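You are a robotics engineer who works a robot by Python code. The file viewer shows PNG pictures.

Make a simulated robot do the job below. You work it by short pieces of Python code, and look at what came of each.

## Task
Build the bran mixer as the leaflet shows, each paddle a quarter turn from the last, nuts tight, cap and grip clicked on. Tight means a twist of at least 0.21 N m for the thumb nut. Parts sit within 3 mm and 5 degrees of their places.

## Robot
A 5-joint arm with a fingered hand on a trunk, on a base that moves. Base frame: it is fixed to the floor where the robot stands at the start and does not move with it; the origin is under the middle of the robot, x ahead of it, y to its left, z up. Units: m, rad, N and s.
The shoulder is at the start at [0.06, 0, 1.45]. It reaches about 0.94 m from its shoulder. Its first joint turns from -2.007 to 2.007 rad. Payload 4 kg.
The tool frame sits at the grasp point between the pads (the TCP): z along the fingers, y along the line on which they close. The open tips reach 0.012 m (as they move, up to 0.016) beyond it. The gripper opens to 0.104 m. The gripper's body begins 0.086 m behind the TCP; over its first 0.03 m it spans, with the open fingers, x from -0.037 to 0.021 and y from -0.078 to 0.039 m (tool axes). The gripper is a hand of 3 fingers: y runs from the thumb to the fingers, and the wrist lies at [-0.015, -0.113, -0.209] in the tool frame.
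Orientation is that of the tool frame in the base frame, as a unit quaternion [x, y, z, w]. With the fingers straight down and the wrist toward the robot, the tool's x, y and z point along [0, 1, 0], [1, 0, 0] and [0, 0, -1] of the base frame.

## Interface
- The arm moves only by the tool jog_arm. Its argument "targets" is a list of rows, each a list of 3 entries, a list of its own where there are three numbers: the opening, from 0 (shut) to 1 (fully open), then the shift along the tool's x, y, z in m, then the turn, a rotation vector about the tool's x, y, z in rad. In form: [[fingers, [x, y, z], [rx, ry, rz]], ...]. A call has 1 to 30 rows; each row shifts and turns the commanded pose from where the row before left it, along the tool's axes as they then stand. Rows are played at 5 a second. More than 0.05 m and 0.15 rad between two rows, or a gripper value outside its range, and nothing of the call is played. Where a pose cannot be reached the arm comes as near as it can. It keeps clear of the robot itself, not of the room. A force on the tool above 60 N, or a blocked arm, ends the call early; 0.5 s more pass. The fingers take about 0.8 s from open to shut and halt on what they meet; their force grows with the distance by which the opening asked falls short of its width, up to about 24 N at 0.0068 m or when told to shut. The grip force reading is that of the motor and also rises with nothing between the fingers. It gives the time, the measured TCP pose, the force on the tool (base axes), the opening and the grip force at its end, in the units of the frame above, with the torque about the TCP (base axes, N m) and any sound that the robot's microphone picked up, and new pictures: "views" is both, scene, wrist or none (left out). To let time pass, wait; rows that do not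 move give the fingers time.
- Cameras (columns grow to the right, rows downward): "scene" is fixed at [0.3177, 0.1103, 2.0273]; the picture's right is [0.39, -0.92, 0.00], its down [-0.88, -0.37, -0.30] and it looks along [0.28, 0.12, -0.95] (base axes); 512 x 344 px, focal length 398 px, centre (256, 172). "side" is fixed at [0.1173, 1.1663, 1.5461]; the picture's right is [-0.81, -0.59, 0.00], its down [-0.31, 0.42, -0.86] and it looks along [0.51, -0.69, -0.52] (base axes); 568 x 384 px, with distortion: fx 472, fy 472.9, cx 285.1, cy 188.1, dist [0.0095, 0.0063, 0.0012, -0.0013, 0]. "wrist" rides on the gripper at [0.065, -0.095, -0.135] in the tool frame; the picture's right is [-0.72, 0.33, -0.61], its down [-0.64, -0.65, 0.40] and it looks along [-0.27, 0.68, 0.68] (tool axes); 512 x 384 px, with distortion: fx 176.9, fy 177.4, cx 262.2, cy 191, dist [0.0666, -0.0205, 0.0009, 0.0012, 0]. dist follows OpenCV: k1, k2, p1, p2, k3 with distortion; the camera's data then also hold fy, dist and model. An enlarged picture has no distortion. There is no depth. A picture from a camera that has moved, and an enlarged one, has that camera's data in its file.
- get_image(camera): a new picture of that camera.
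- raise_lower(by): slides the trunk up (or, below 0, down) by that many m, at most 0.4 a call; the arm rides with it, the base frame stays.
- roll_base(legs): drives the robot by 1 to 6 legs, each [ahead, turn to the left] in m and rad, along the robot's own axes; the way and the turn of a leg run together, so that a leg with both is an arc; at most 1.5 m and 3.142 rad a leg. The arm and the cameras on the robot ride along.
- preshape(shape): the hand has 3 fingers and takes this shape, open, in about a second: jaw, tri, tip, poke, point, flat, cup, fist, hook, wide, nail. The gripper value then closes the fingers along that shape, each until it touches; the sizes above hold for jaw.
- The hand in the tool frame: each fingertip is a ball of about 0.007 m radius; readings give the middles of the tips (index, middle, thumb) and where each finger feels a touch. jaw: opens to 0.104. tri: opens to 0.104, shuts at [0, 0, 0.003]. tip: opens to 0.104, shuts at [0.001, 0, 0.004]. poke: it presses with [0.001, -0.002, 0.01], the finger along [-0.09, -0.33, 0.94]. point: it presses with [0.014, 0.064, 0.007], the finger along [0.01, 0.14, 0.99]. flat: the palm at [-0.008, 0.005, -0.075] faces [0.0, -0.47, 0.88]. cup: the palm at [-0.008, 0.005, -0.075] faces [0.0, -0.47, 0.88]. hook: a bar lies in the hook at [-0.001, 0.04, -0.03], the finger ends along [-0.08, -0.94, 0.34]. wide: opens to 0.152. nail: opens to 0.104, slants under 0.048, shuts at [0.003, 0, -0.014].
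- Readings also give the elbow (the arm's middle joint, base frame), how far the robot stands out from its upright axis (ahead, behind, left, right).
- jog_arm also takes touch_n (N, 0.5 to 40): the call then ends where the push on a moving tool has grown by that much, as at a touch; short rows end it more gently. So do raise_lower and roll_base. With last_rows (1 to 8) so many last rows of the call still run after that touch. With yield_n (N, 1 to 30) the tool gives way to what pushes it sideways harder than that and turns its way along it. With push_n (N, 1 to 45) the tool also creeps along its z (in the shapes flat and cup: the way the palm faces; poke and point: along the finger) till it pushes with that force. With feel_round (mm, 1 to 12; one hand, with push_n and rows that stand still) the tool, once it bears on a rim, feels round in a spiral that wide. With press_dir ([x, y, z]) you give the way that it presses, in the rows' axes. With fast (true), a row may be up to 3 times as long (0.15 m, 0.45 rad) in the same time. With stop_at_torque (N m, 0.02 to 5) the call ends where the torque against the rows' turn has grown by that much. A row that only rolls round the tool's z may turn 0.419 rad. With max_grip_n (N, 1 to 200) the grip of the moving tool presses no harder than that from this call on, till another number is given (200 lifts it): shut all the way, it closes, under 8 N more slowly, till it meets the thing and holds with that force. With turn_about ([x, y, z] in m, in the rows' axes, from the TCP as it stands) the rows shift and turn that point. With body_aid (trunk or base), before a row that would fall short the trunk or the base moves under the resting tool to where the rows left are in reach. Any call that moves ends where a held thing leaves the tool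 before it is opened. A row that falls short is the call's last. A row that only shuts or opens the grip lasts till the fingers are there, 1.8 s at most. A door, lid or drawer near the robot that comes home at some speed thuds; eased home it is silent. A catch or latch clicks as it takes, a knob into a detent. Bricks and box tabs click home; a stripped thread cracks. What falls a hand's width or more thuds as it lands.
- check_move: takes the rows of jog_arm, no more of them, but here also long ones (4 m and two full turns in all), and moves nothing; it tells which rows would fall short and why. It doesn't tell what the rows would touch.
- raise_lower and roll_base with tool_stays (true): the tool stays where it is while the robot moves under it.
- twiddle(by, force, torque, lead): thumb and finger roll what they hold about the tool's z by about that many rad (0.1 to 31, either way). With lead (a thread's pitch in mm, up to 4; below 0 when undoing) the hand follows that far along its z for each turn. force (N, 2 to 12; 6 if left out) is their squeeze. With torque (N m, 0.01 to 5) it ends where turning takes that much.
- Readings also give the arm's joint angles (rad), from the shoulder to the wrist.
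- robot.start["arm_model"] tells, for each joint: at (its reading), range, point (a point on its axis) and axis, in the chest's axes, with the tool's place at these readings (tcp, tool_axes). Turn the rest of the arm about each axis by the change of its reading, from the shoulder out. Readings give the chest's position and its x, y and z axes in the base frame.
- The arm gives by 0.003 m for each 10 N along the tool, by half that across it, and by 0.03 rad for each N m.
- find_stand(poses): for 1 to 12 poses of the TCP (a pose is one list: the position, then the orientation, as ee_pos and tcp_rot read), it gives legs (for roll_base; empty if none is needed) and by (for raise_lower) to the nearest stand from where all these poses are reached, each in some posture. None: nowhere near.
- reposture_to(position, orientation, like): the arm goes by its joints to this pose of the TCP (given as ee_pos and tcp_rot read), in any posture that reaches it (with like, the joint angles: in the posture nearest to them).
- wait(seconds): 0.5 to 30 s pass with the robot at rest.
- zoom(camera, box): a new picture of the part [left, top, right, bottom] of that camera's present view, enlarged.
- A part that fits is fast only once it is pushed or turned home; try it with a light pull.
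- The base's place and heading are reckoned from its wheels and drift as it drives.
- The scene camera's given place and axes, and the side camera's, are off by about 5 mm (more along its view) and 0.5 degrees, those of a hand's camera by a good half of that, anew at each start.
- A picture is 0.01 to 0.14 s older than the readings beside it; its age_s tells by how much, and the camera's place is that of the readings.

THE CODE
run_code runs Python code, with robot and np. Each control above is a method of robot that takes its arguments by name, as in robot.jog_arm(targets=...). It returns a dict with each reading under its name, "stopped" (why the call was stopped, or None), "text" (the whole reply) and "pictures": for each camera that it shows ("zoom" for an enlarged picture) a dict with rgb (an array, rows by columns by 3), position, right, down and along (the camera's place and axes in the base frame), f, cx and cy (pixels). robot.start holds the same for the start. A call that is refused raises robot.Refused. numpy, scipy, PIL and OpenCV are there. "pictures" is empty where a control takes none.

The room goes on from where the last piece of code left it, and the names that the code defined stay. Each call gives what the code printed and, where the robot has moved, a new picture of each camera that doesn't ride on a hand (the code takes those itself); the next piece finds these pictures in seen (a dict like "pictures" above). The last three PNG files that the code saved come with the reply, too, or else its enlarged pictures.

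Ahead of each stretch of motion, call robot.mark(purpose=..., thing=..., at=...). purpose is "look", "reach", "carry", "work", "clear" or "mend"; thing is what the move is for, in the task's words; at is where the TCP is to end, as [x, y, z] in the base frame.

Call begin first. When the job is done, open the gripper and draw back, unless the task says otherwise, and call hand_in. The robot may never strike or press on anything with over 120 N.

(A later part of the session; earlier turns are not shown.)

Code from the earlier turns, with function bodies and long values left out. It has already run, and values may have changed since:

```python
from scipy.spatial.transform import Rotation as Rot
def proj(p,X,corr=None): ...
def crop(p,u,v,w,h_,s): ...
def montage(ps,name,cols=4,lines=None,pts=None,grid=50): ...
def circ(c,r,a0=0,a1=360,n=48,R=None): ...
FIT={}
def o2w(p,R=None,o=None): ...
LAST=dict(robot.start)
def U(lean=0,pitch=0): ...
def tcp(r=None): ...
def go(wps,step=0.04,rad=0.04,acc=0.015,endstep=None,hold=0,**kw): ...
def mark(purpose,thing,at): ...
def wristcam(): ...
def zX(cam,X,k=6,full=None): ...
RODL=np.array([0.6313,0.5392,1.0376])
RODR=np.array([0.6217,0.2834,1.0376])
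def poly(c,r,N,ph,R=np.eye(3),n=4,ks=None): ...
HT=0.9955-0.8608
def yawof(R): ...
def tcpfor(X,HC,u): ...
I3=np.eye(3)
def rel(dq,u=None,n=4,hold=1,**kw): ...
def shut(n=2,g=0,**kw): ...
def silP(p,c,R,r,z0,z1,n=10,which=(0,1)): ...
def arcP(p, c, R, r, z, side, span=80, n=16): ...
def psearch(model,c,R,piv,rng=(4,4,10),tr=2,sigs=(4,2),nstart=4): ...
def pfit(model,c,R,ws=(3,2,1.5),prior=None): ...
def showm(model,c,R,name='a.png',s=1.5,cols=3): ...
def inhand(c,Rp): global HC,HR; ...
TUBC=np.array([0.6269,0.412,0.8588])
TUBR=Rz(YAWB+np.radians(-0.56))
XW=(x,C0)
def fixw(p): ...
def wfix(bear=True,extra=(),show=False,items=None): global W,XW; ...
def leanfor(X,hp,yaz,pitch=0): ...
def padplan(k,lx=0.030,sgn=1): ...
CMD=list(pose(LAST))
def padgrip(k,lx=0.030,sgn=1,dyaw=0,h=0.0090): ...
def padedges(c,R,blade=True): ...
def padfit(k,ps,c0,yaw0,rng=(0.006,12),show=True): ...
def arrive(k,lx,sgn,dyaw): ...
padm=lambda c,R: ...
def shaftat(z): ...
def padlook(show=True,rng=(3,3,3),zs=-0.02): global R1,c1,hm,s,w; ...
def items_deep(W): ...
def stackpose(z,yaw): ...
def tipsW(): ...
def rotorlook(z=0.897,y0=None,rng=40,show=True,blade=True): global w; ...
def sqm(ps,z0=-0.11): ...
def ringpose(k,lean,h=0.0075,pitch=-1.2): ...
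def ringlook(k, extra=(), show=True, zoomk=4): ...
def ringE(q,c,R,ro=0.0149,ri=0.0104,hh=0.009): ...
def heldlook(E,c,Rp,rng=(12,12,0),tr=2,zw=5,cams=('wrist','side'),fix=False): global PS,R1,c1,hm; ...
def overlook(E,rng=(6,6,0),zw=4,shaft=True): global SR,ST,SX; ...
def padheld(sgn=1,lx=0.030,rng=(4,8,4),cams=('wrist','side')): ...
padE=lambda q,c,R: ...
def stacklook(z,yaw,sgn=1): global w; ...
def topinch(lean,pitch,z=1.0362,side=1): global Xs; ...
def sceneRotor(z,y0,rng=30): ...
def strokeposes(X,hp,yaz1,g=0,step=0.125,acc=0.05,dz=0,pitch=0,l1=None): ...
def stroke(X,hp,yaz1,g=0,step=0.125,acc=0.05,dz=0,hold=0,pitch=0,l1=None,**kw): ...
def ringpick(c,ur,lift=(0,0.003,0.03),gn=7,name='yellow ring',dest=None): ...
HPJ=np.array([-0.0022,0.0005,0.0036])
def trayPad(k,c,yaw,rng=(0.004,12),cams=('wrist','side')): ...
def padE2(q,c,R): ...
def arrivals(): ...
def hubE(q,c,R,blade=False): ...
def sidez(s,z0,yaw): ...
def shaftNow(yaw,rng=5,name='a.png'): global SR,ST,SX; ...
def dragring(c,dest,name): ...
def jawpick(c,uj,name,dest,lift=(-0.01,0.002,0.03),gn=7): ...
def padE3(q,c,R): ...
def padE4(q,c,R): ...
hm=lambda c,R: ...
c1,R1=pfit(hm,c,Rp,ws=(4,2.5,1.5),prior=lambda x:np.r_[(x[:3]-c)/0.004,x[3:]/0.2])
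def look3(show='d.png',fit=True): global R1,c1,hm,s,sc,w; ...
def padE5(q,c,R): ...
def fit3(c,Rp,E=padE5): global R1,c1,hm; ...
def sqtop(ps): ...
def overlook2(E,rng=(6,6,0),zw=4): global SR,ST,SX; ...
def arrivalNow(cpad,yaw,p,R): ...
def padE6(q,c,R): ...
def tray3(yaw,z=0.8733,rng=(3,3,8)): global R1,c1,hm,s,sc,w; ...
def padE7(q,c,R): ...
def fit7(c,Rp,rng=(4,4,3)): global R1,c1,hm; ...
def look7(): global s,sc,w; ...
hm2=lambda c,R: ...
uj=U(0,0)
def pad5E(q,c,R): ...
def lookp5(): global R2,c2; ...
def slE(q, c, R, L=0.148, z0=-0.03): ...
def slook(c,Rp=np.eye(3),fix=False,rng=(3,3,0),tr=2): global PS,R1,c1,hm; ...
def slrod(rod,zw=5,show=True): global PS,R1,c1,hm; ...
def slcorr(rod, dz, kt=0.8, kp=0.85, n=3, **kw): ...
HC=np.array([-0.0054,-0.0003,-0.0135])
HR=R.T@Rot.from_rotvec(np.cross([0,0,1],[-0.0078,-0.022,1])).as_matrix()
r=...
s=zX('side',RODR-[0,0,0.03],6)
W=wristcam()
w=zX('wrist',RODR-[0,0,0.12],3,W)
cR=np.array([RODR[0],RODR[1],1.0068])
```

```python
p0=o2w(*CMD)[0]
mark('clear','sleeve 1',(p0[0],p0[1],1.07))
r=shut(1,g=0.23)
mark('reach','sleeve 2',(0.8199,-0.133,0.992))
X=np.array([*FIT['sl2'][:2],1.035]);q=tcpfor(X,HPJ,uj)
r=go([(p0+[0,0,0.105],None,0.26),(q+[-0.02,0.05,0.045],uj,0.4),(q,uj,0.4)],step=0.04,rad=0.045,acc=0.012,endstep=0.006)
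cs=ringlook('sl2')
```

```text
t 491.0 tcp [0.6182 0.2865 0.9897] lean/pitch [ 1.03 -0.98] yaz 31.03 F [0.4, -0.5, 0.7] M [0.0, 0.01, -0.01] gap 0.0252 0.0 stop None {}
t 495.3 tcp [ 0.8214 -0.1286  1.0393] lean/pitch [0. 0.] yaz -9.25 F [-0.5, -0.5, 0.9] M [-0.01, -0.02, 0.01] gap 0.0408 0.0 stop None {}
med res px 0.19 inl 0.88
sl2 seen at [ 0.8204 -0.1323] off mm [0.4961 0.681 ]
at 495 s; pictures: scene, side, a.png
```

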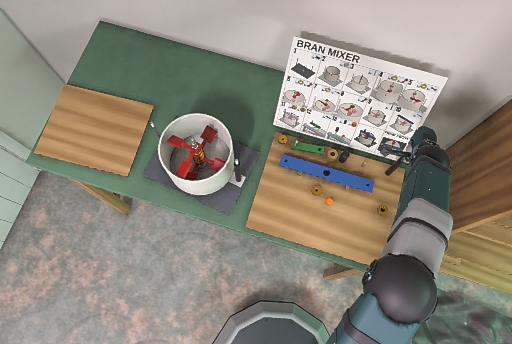

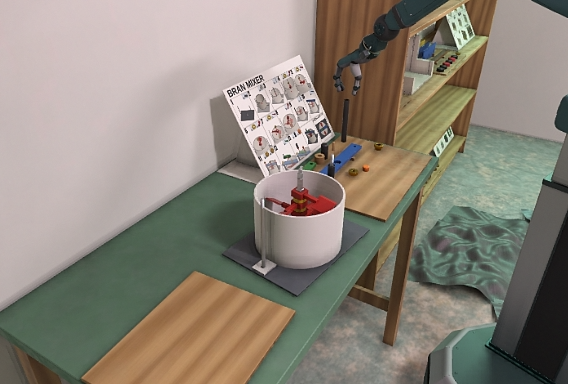

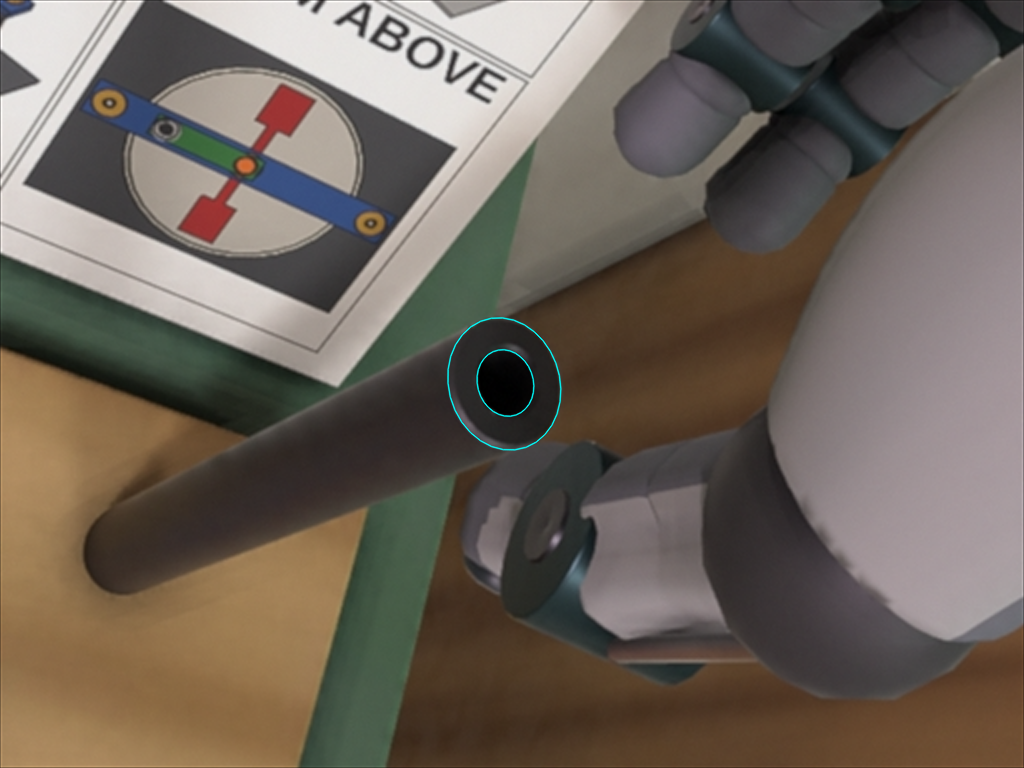

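```python
HPJ2=np.array([-0.0028,0.0012,0.0036])
X=np.array([cs[0],cs[1],0.989]);q=tcpfor(X,HPJ2,uj)
r=go([(q+[0,0,0.02],uj,0.36),(q,uj,0.3)],step=0.014,rad=0.01,acc=0.007,endstep=0.004,hold=1)
p,R=tcp();print('centre in tool',R.T@(X-p));d=X-(p+R@HPJ2);d[2]=0;print(d)
if np.linalg.norm(d)>0.0015:r=rel(0.6*d,n=2,hold=0,g=0.22)
r=shut(2,g=0,max_grip_n=200);print(LAST['fingertips'])
mark('carry','sleeve 2',(RODL[0],RODL[1],0.99))
p0=o2w(*CMD)[0];r=go([(p0+[0,0,0.048],uj)],step=0.015,rad=0.006,acc=0.005,endstep=0.008);print(LAST['fingertips'])
p,R=tcp();slook(p+R@[-0.0028,0.0012,-0.0128])
```

```text
t 497.0 tcp [ 0.8205 -0.1279  0.9933] lean/pitch [-0.07  0.09] yaz -9.08 F [-0.7, 0.2, -0.4] M [-0.01, 0.03, 0.0] gap 0.0318 0.0 stop None {}
centre in tool [-0.0044  0.0006  0.0043]
[-0.0008 -0.0015  0.    ]
t 498.2 tcp [ 0.8194 -0.1282  0.9926] lean/pitch [0. 0.] yaz -9.25 F [-0.5, 0.2, 0.3] M [-0.03, 0.01, 0.01] gap 0.0225 0.0 stop None {}
t 499.5 tcp [ 0.8195 -0.1283  0.9921] lean/pitch [0. 0.] yaz -9.25 F [0.3, -0.6, 0.4] M [0.02, -0.03, -0.02] gap 0.0093 16.7 stop None {'touch': [[0.0023, 0.0078, 0.0029], [-0.0079, 0.009, 0.0038], [-0.0002, -0.0064, 0.0024]]}
[[0.0065, 0.0103, 0.0034], [-0.0121, 0.0113, 0.0037], [0.0002, -0.0108, 0.0029]]
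t 500.9 tcp [ 0.8203 -0.1294  1.0405] lean/pitch [0. 0.] yaz -9.25 F [0.4, 0.4, 1.1] M [0.0, -0.01, 0.01] gap 0.0089 16.3 stop None {'touch': [[0.0027, 0.0072, 0.0044], [-0.0081, 0.0087, 0.0043], [-0.0007, -0.0062, 0.0029]]}
[[0.0044, 0.0109, 0.0044], [-0.0121, 0.0113, 0.0037], [0.0002, -0.0108, 0.0029]]
med res px 0.25 inl 0.69
c [ 0.8201 -0.1314  1.0556] up [0.0158 0.0034 0.9999] yaw 0.25 | in hand [-0.002   0.0001 -0.0151] lean/pitch [-0.34 -0.86] yaw 9.5
bottom [ 0.8177 -0.132   0.9076]
at 501 s; pictures: scene, side, a.png
```

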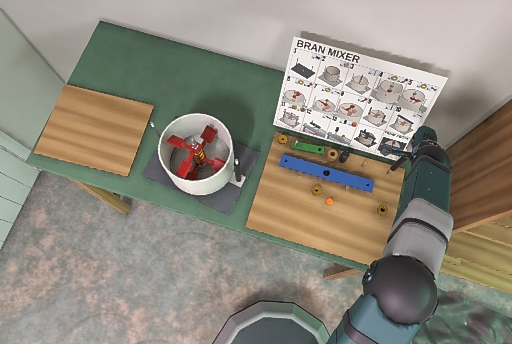

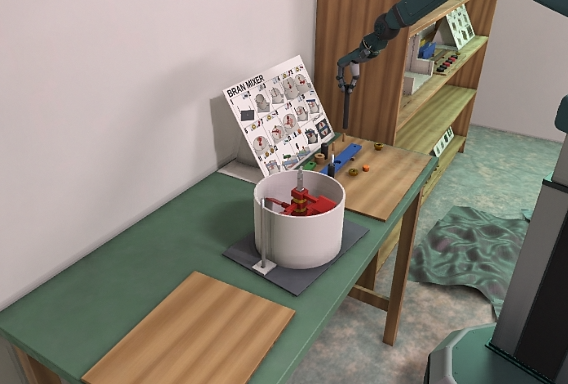

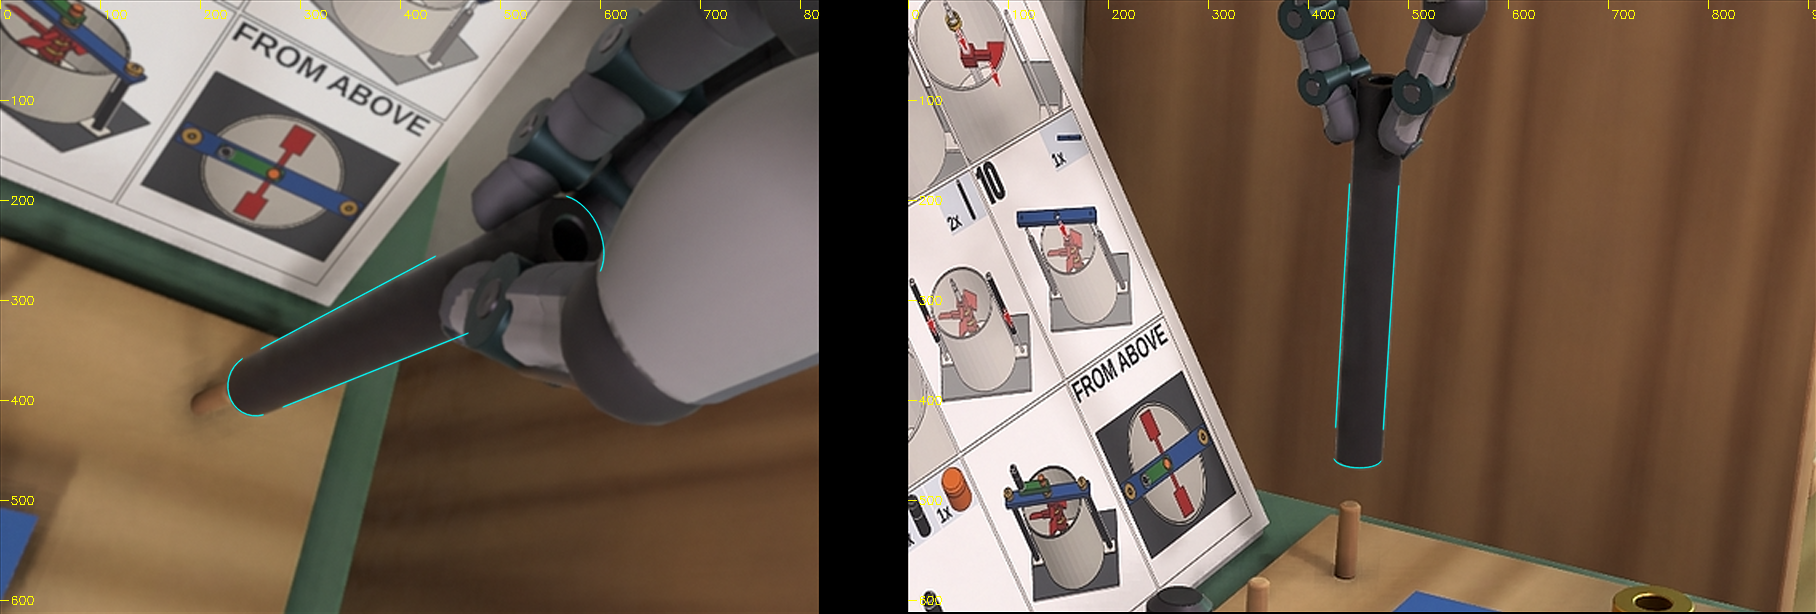

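```python
us=-HR[:,2]/np.linalg.norm(HR[:,2]);HB=HC-0.148*HR[:,2];print(us,HB)
q=tcpfor(RODL+[0,0,0.010],HB,us);p0=o2w(*CMD)[0]
r=go([(np.array([p0[0]-0.03,p0[1]+0.03,1.17]),us),(np.array([0.68,0.22,1.228]),us),(q+[0,-0.03,0.04],us),(q,us)],step=0.04,rad=0.08,acc=0.008,endstep=0.004,hold=2)
print(LAST['fingertips'])
def itemsL(W):
    it=[(zX('wrist',RODL-[0,0,0.08],6,W),lambda q:silP(q,RODL,I3,0.004,-0.15,-0.045,16))]
    t=TUBC+[0,0,HT]
    for a in(90,150,205,270):
        k0=int(round((a-np.degrees(yawof(TUBR)))/11.25));ks=[k%32 for k in range(k0-2,k0+2)];X=t+TUBR@[0.1*np.cos(np.radians(k0*11.25)),0.1*np.sin(np.radians(k0*11.25)),0]
        u,v=proj(W,X)
        if 15<u<497 and 15<v<369:it.append((zX('wrist',X,4,W),poly(t,0.1026,32,0,TUBR,4,ks)+poly(t,0.0986,32,0,TUBR,4,ks)))
    return it
wfix(items=itemsL,show=True);b=slrod(RODL)
```

```text
[-0.0059 -0.0151  0.9999] [-0.0029 -0.0021  0.1329]
t 507.0 tcp [0.6299 0.5429 1.1801] lean/pitch [-0.35 -0.85] yaz 45.22 F [-0.5, 0.2, -0.8] M [0.0, 0.0, -0.01] gap 0.008 17.4 stop None {'touch': [None, [-0.0091, 0.0129, 0.0049], [-0.0001, -0.0026, 0.002]]}
[[0.0047, -0.0006, -0.0013], [-0.0105, 0.0171, 0.0064], [0.0011, -0.0057, 0.0003]]
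med res px 0.16 inl 0.79
camera shift mm [ 2.5209  1.1218 -0.2865] rot deg [ 0.0836  0.0134 -0.7025]
med res px 0.29 inl 0.8
c [0.638  0.544  1.1925] up [ 0.1676 -0.036   0.9852] yaw 52.13 | in hand [-0.005   0.0067 -0.0123] lean/pitch [ 8.   -6.15] yaw 6.9
bottom - rod [-18.0631  10.1168   9.0508] tilt [ 9.6021 -2.06  ]
at 507 s; pictures: scene, side, a.png
```

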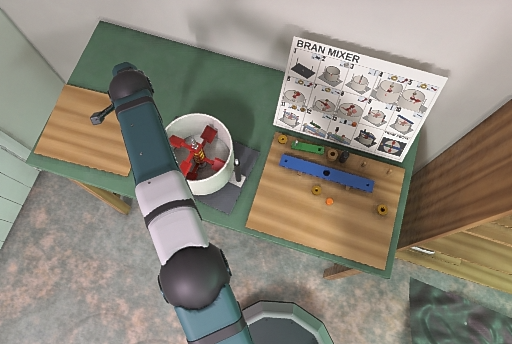

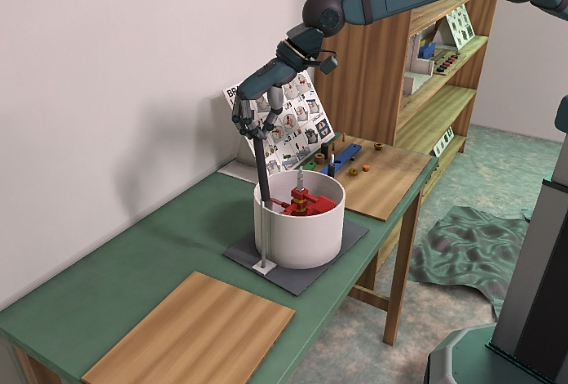

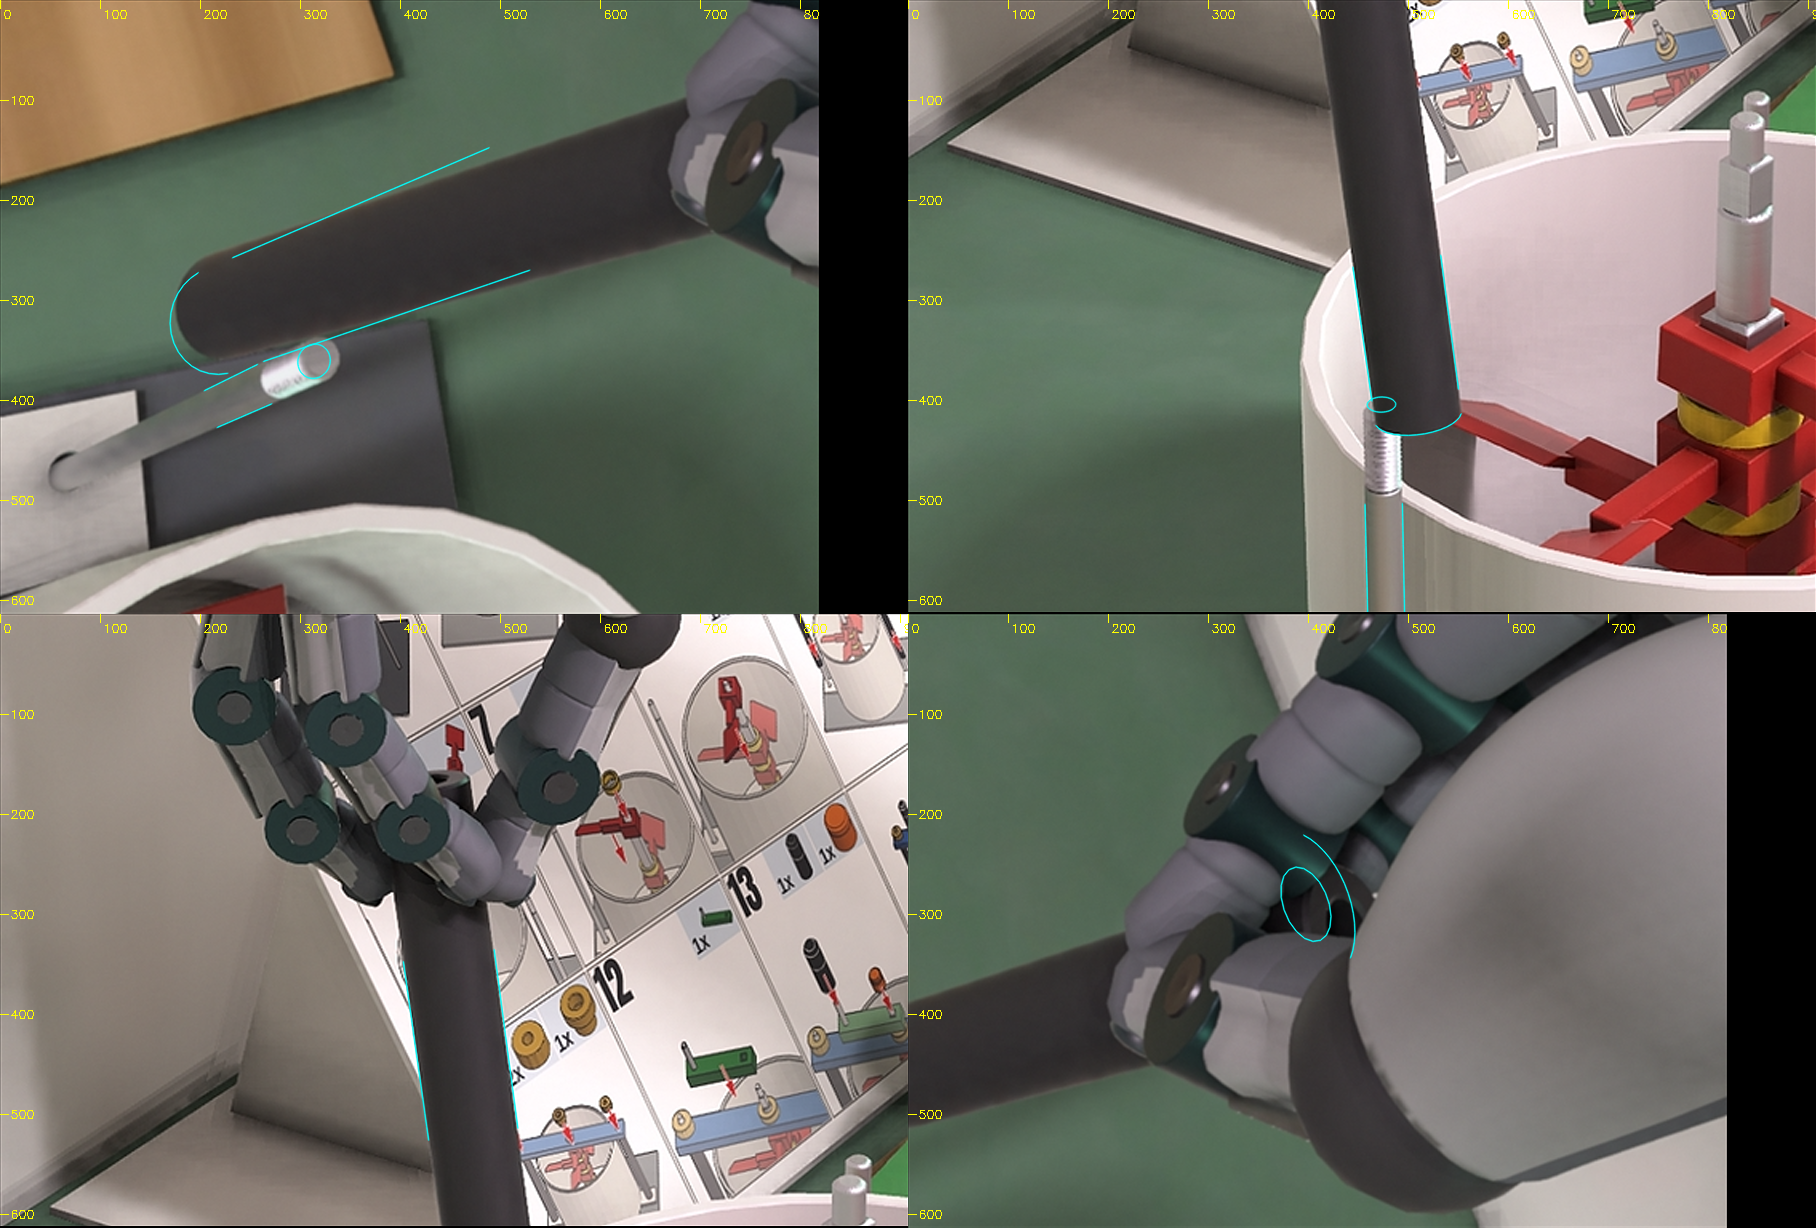

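```python
def slrod(rod,zw=5,show=True,rng=(2,2,0),top=True):
    global c1,R1,hm,PS
    p,R=tcp();x,C0=XW;Q=Rot.from_rotvec(x[3:]).as_matrix();c=Q@(p+R@HC-C0)+C0+x[:3];Rp=Q@R@HR;b=c-0.148*Rp[:,2]
    PS=[fixw(zX('wrist',b+[0,0,0.02],zw,W)),zX('side',b+[0,0,0.015],6),zX('side',c-[0,0,0.03],6),fixw(zX('wrist',c,5,W))]
    def hm(c,R):
        return [(PS[0],Q) for Q in slE(PS[0],c,R,z0=-0.06)]+[(PS[1],Q) for Q in silP(PS[1],c,R,0.009,-0.11,-0.146,12)+[arcP(PS[1],c,R,0.009,-0.148,1,80)]]+[(PS[2],Q) for Q in silP(PS[2],c,R,0.009,-0.035,-0.075,14)]+([(PS[3],Q) for Q in [circ(c,0.0045,R=R,n=20),arcP(PS[3],c,R,0.009,0,-1,60)]] if top else [])
    c1,R1=psearch(hm,c,Rp,c,rng=rng,tr=2,nstart=3);c1,R1=pfit(hm,c1,R1,prior=lambda x:np.r_[(x[:3]-c)/0.003,x[3:]/0.1])
    hm2=lambda c,R:hm(c,R)+[(q,Q) for q in PS[:2] for Q in silP(q,rod,np.eye(3),0.004,-0.022,-0.06)+[circ(rod,0.003)]]+[(PS[3],circ(c,0.009,R=R))]
    if show:showm(hm2,c1,R1,s=1.6,cols=2)
    inhand(c1,R1);b=c1-0.148*R1[:,2];print('bottom - rod',(b-rod)*1000,'tilt',np.degrees(R1[:2,2]));return b
p,R=tcp()
HC=np.array([-0.007,0.007,-0.0135]);HR=Rot.from_rotvec(np.cross([0,0,-1.],-U(9.5,-5))).as_matrix()@np.diag([1,-1,-1.])
b=slrod(RODL,rng=(4,4,0),top=False)
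print(LAST['text'])
```

```text
med res px 0.23 inl 0.83
c [0.6425 0.5393 1.1919] up [ 0.2076 -0.0794  0.975 ] yaw 134.4 | in hand [-0.0114  0.0065 -0.0118] lean/pitch [11.45 -5.98] yaw 89.17
bottom - rod [-19.5695  11.8162  10.0228] tilt [11.8949 -4.5495]
t: 507.0
ee_pos: [0.6284, 0.5433, 1.1818]
tcp_rot: [0.381, 0.925, 0.008, 0.0]
ft_force: [-0.5, 0.2, -0.8]
mean force: [0.06, -0.03, -0.73]
moment: [0.0, 0.0, -0.01]
finger_gap: 0.008
finger_force: 17.4
shape: jaw
fingertips: [[0.0047, -0.0006, -0.0013], [-0.0105, 0.0171, 0.0064], [0.0011, -0.0057, 0.0003]]
touch: [-, [-0.0091, 0.0129, 0.0049], [-0.0001, -0.0026, 0.002]]
joint angles: [0.581, 1.028, 0.0, 0.819, 0.0, 0.634, 0.012]
elbow: [0.3131, 0.1965, 1.4502]
joints allow a turn about the tool's z of: [0.0, 0.0]
trunk travel left (down, up): [-0.819, 0.171]
robot x, y, heading: [0.0825, -0.0829, 1.381]
stands out: [0.762, 0.286, 0.326, 0.461]
chest position: [0.0858, -0.0853, 1.3067]
chest axes: [[0.1891, 0.982, -0.0002], [-0.982, 0.1891, 0.0002], [0.0002, 0.0002, 1.0]]
at 507 s; pictures: a.png
```

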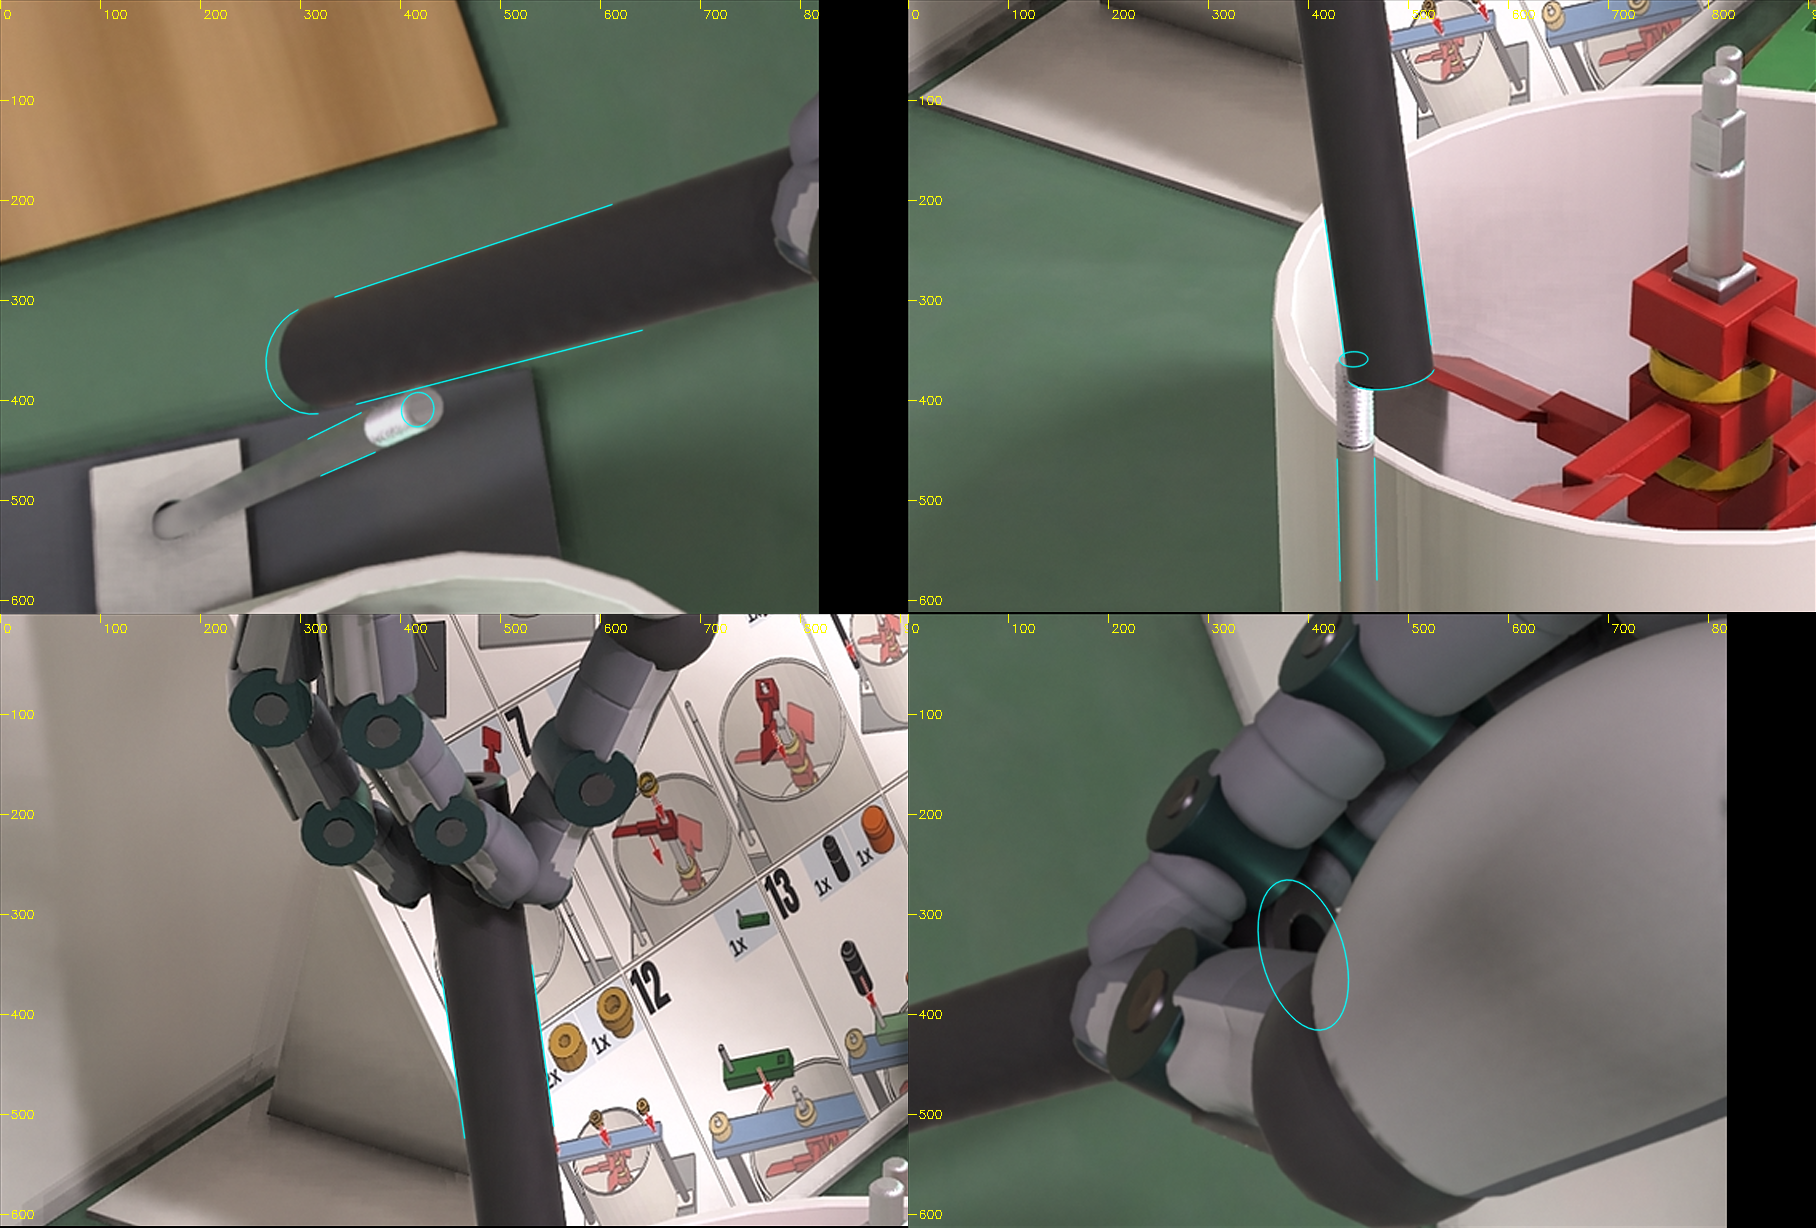

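```python
mark('carry','sleeve 2',(RODL[0],RODL[1],0.99))
r=slcorr(RODL,-0.004,kt=0.95,kp=0.95,n=5,max_grip_n=8);print(LAST['fingertips'])
def itemsL(W):
    it=[(zX('wrist',RODL-[0,0,0.08],6,W),lambda q:silP(q,RODL,I3,0.004,-0.15,-0.045,16))]
    t=TUBC+[0,0,HT]
    for a in(90,150,205,270):
        k0=int(round((a-np.degrees(yawof(TUBR)))/11.25));ks=[k%32 for k in range(k0-2,k0+2)];X=t+TUBR@[0.1*np.cos(np.radians(k0*11.25)),0.1*np.sin(np.radians(k0*11.25)),0]
        u,v=proj(W,X)
        if 15<u<497 and 15<v<369:it.append((zX('wrist',X,4,W),poly(t,0.1026,32,0,TUBR,4,ks)+poly(t,0.0986,32,0,TUBR,4,ks)))
    return it
wfix(items=itemsL);b=slrod(RODL,rng=(5,5,0),top=False)
```

```text
t 508.6 tcp [0.6215 0.5382 1.1776] lean/pitch [10.86 -5.6 ] yaz 59.39 F [0.1, -0.7, -0.6] M [0.0, -0.03, 0.01] gap 0.0089 5.8 stop None {'touch': [[0.0005, 0.0041, 0.0026], [-0.0091, 0.013, 0.005], [-0.0013, -0.0018, 0.002]]}
[[0.0068, 0.0017, 0.0007], [-0.0123, 0.0167, 0.0045], [0.0011, -0.0069, 0.0017]]
med res px 0.16 inl 0.74
camera shift mm [ 1.2633  0.117  -0.8437] rot deg [ 0.2756 -0.0242  0.0515]
med res px 0.26 inl 0.77
c [0.6309 0.5371 1.1919] up [-0.0528  0.023   0.9983] yaw 148.69 | in hand [-0.0111  0.0052 -0.012 ] lean/pitch [ 7.56 -5.19] yaw 89.3
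bottom - rod [ 7.393  -5.4827  6.5755] tilt [-3.0273  1.3193]
at 509 s; pictures: scene, side, a.png
```

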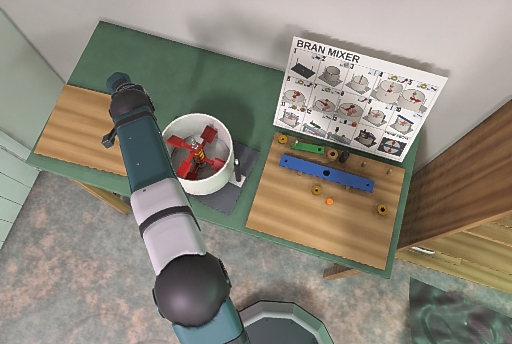

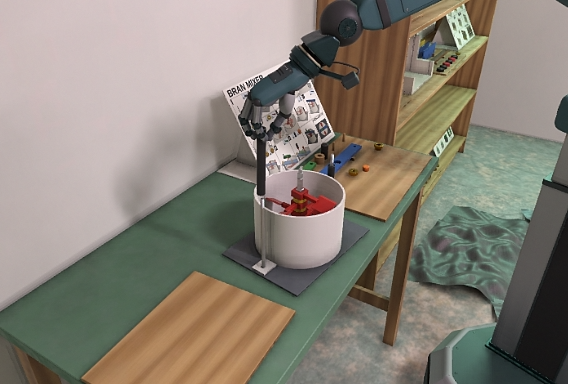

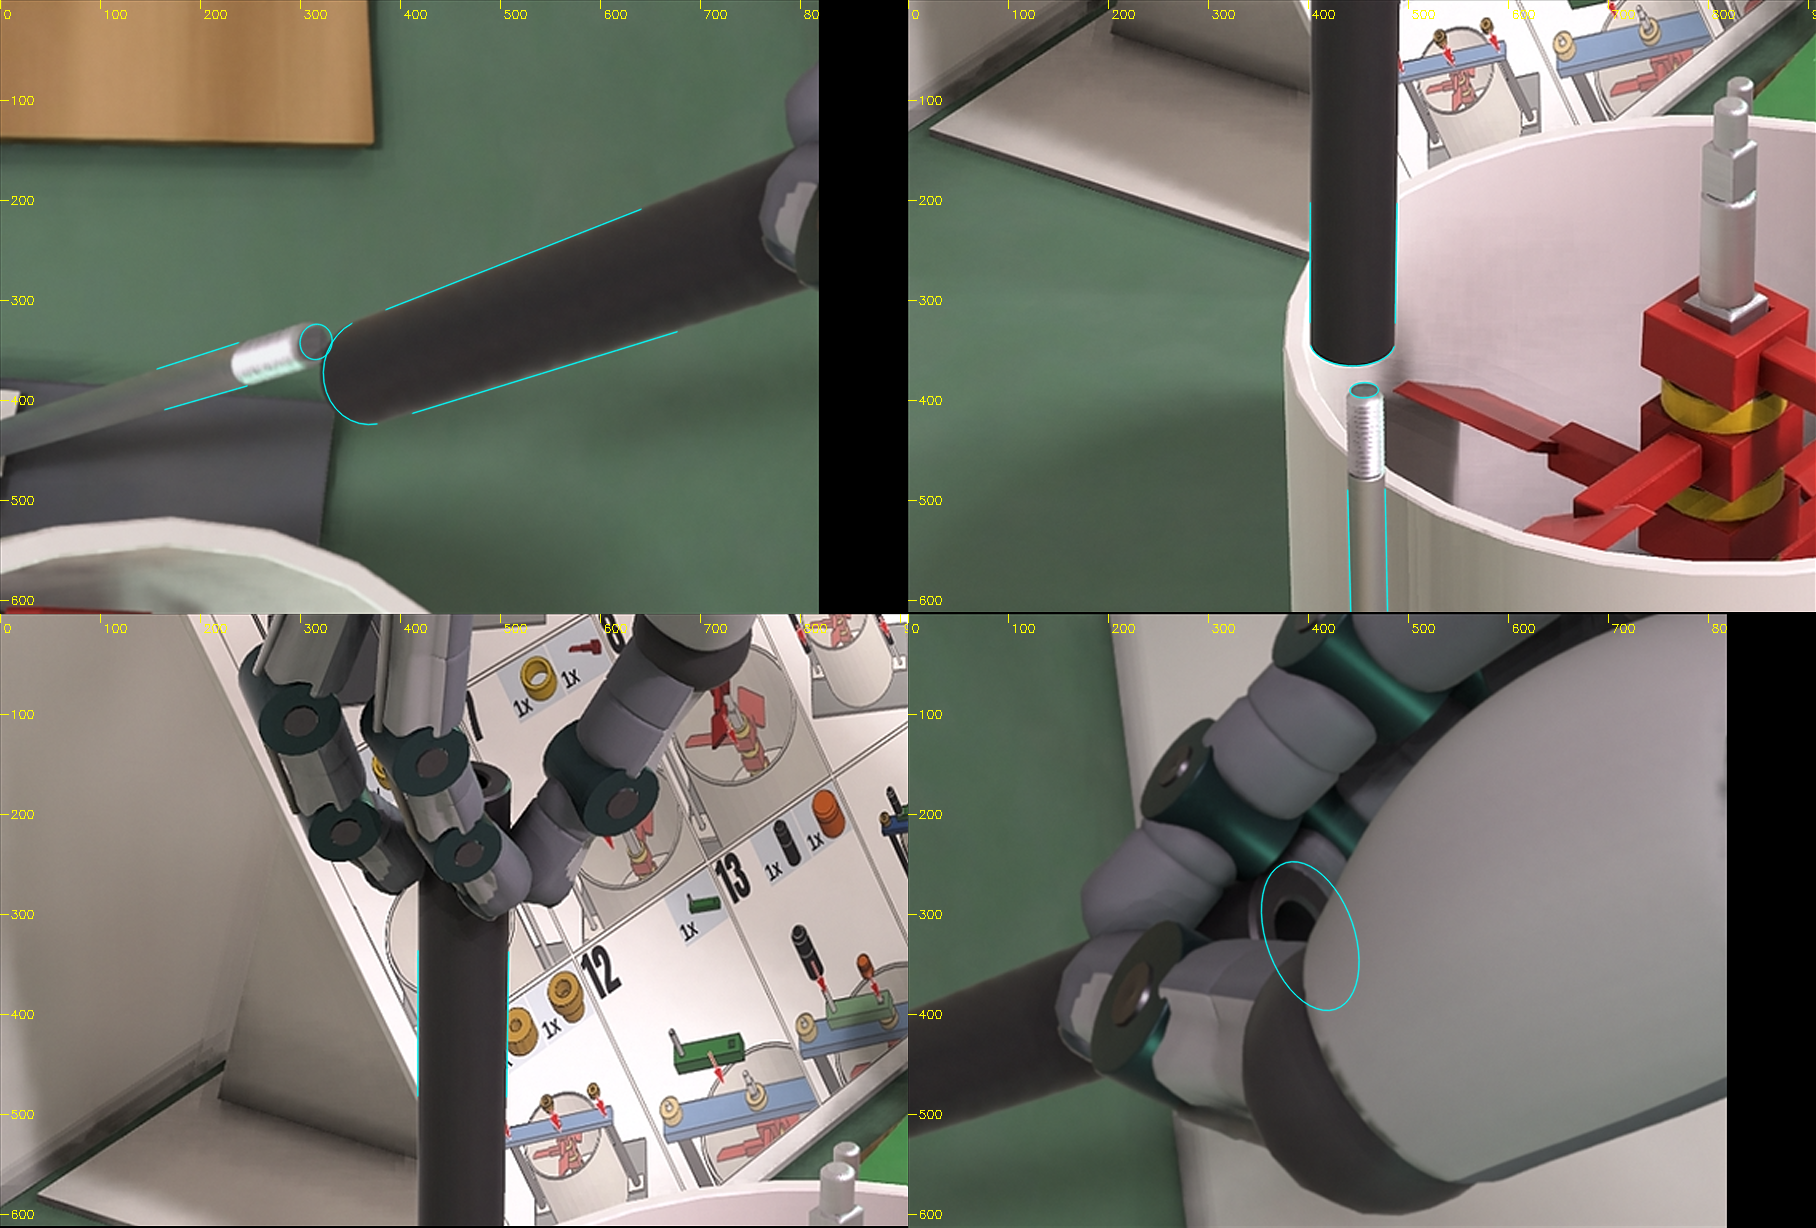

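```python
r=slcorr(RODL,-0.003,kt=0.85,kp=0.88,n=3);print(LAST['fingertips'])
wfix(items=itemsL);b=slrod(RODL,rng=(3,3,0),top=False)
```

```text
t 509.5 tcp [0.6204 0.542  1.1745] lean/pitch [ 8.1  -5.34] yaz 56.31 F [-1.0, 0.9, -0.2] M [0.04, -0.01, -0.01] gap 0.0089 5.6 stop None {'touch': [[0.0006, 0.004, 0.0029], [-0.0083, 0.0128, 0.0045], [-0.0005, -0.0032, 0.0019]]}
[[0.0068, 0.0017, 0.0007], [-0.0123, 0.0167, 0.0045], [0.0006, -0.0081, 0.0025]]
med res px 0.17 inl 0.74
camera shift mm [ 1.4917 -0.6776 -2.6271] rot deg [0.1293 0.0633 0.1148]
med res px 0.39 inl 0.75
c [0.6304 0.5402 1.1886] up [-0.0169  0.0083  0.9998] yaw 146.33 | in hand [-0.0112  0.0054 -0.0122] lean/pitch [ 7.03 -5.19] yaw 90.03
bottom - rod [ 1.6311 -0.1918  3.0307] tilt [-0.969   0.4758]
at 510 s; pictures: scene, side, a.png
```

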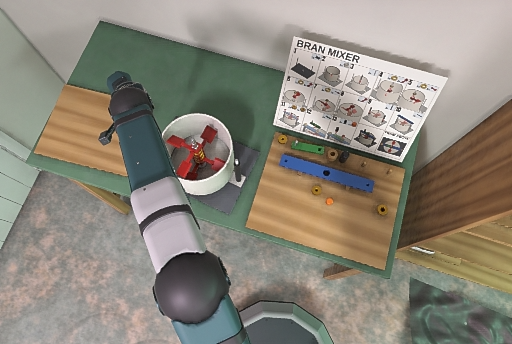

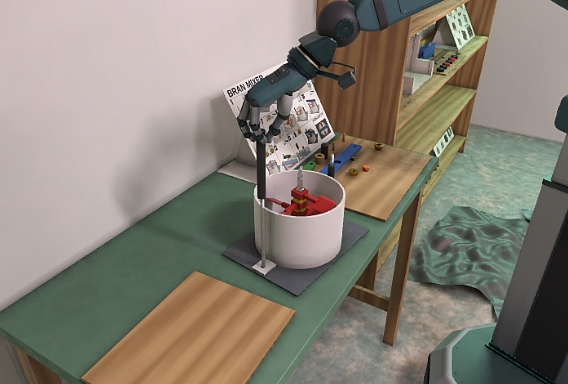

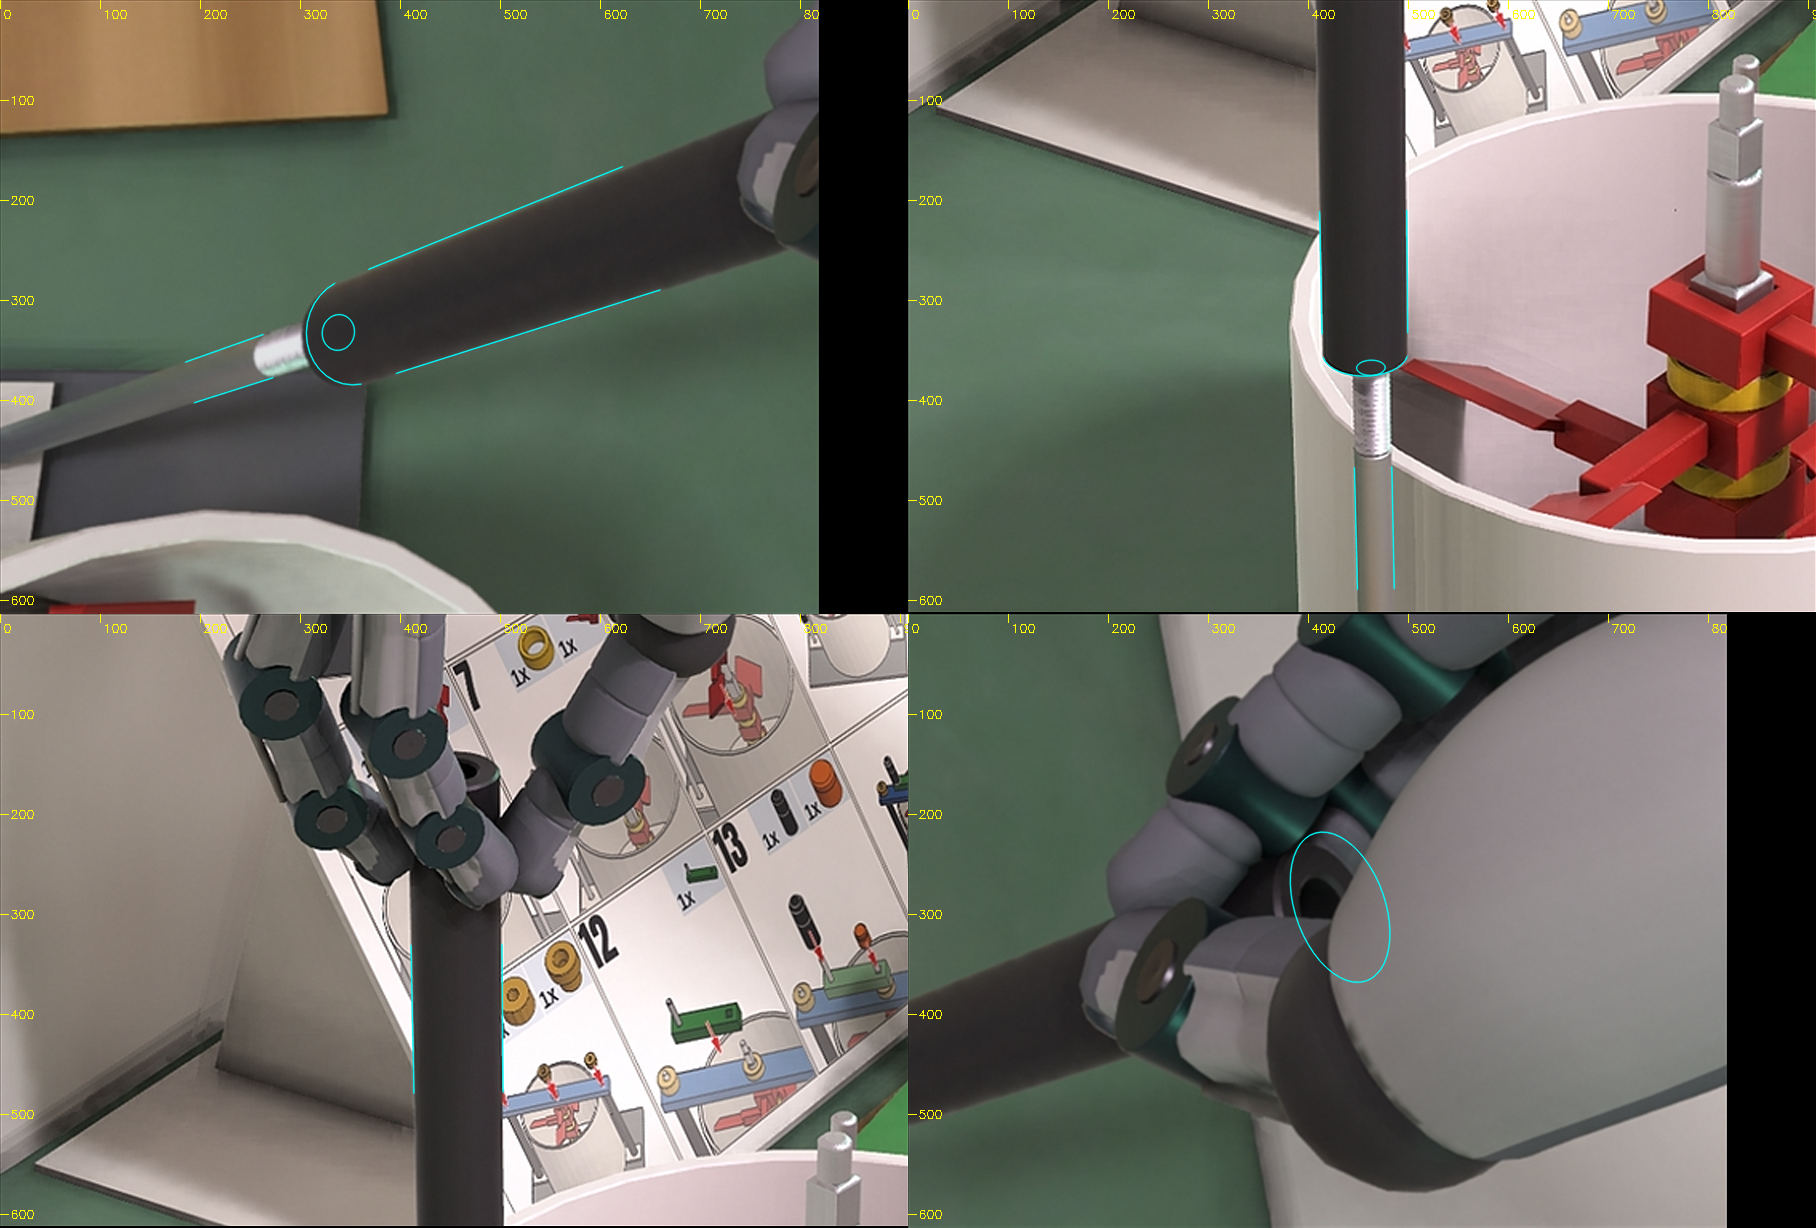

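```python
r=slcorr(RODL,-0.002,kt=0.45,kp=0.85,n=2);print(LAST['fingertips'])
wfix(items=itemsL);b=slrod(RODL,rng=(2,2,0),top=False)
```

```text
t 510.4 tcp [0.6214 0.541  1.1733] lean/pitch [ 7.68 -5.49] yaz 55.82 F [-0.6, -0.4, -0.3] M [0.03, 0.01, 0.0] gap 0.008 5.7 stop None {'touch': [[0.0008, 0.0043, 0.003], [-0.0094, 0.0122, 0.0045], [-0.0015, -0.0017, 0.0031]]}
[[0.0068, 0.0017, 0.0007], [-0.0117, 0.0161, 0.0054], [0.0025, -0.0077, 0.0029]]
med res px 0.16 inl 0.75
camera shift mm [ 0.8489  0.4086 -2.9581] rot deg [ 0.1687 -0.0243  0.1632]
med res px 0.35 inl 0.75
c [0.6305 0.5389 1.1839] up [-0.0249 -0.0252  0.9994] yaw 146.28 | in hand [-0.01    0.0044 -0.009 ] lean/pitch [ 7.31 -3.49] yaw 90.46
bottom - rod [ 2.8597  3.462  -1.5689] tilt [-1.4258 -1.4465]
at 510 s; pictures: scene, side, a.png
```

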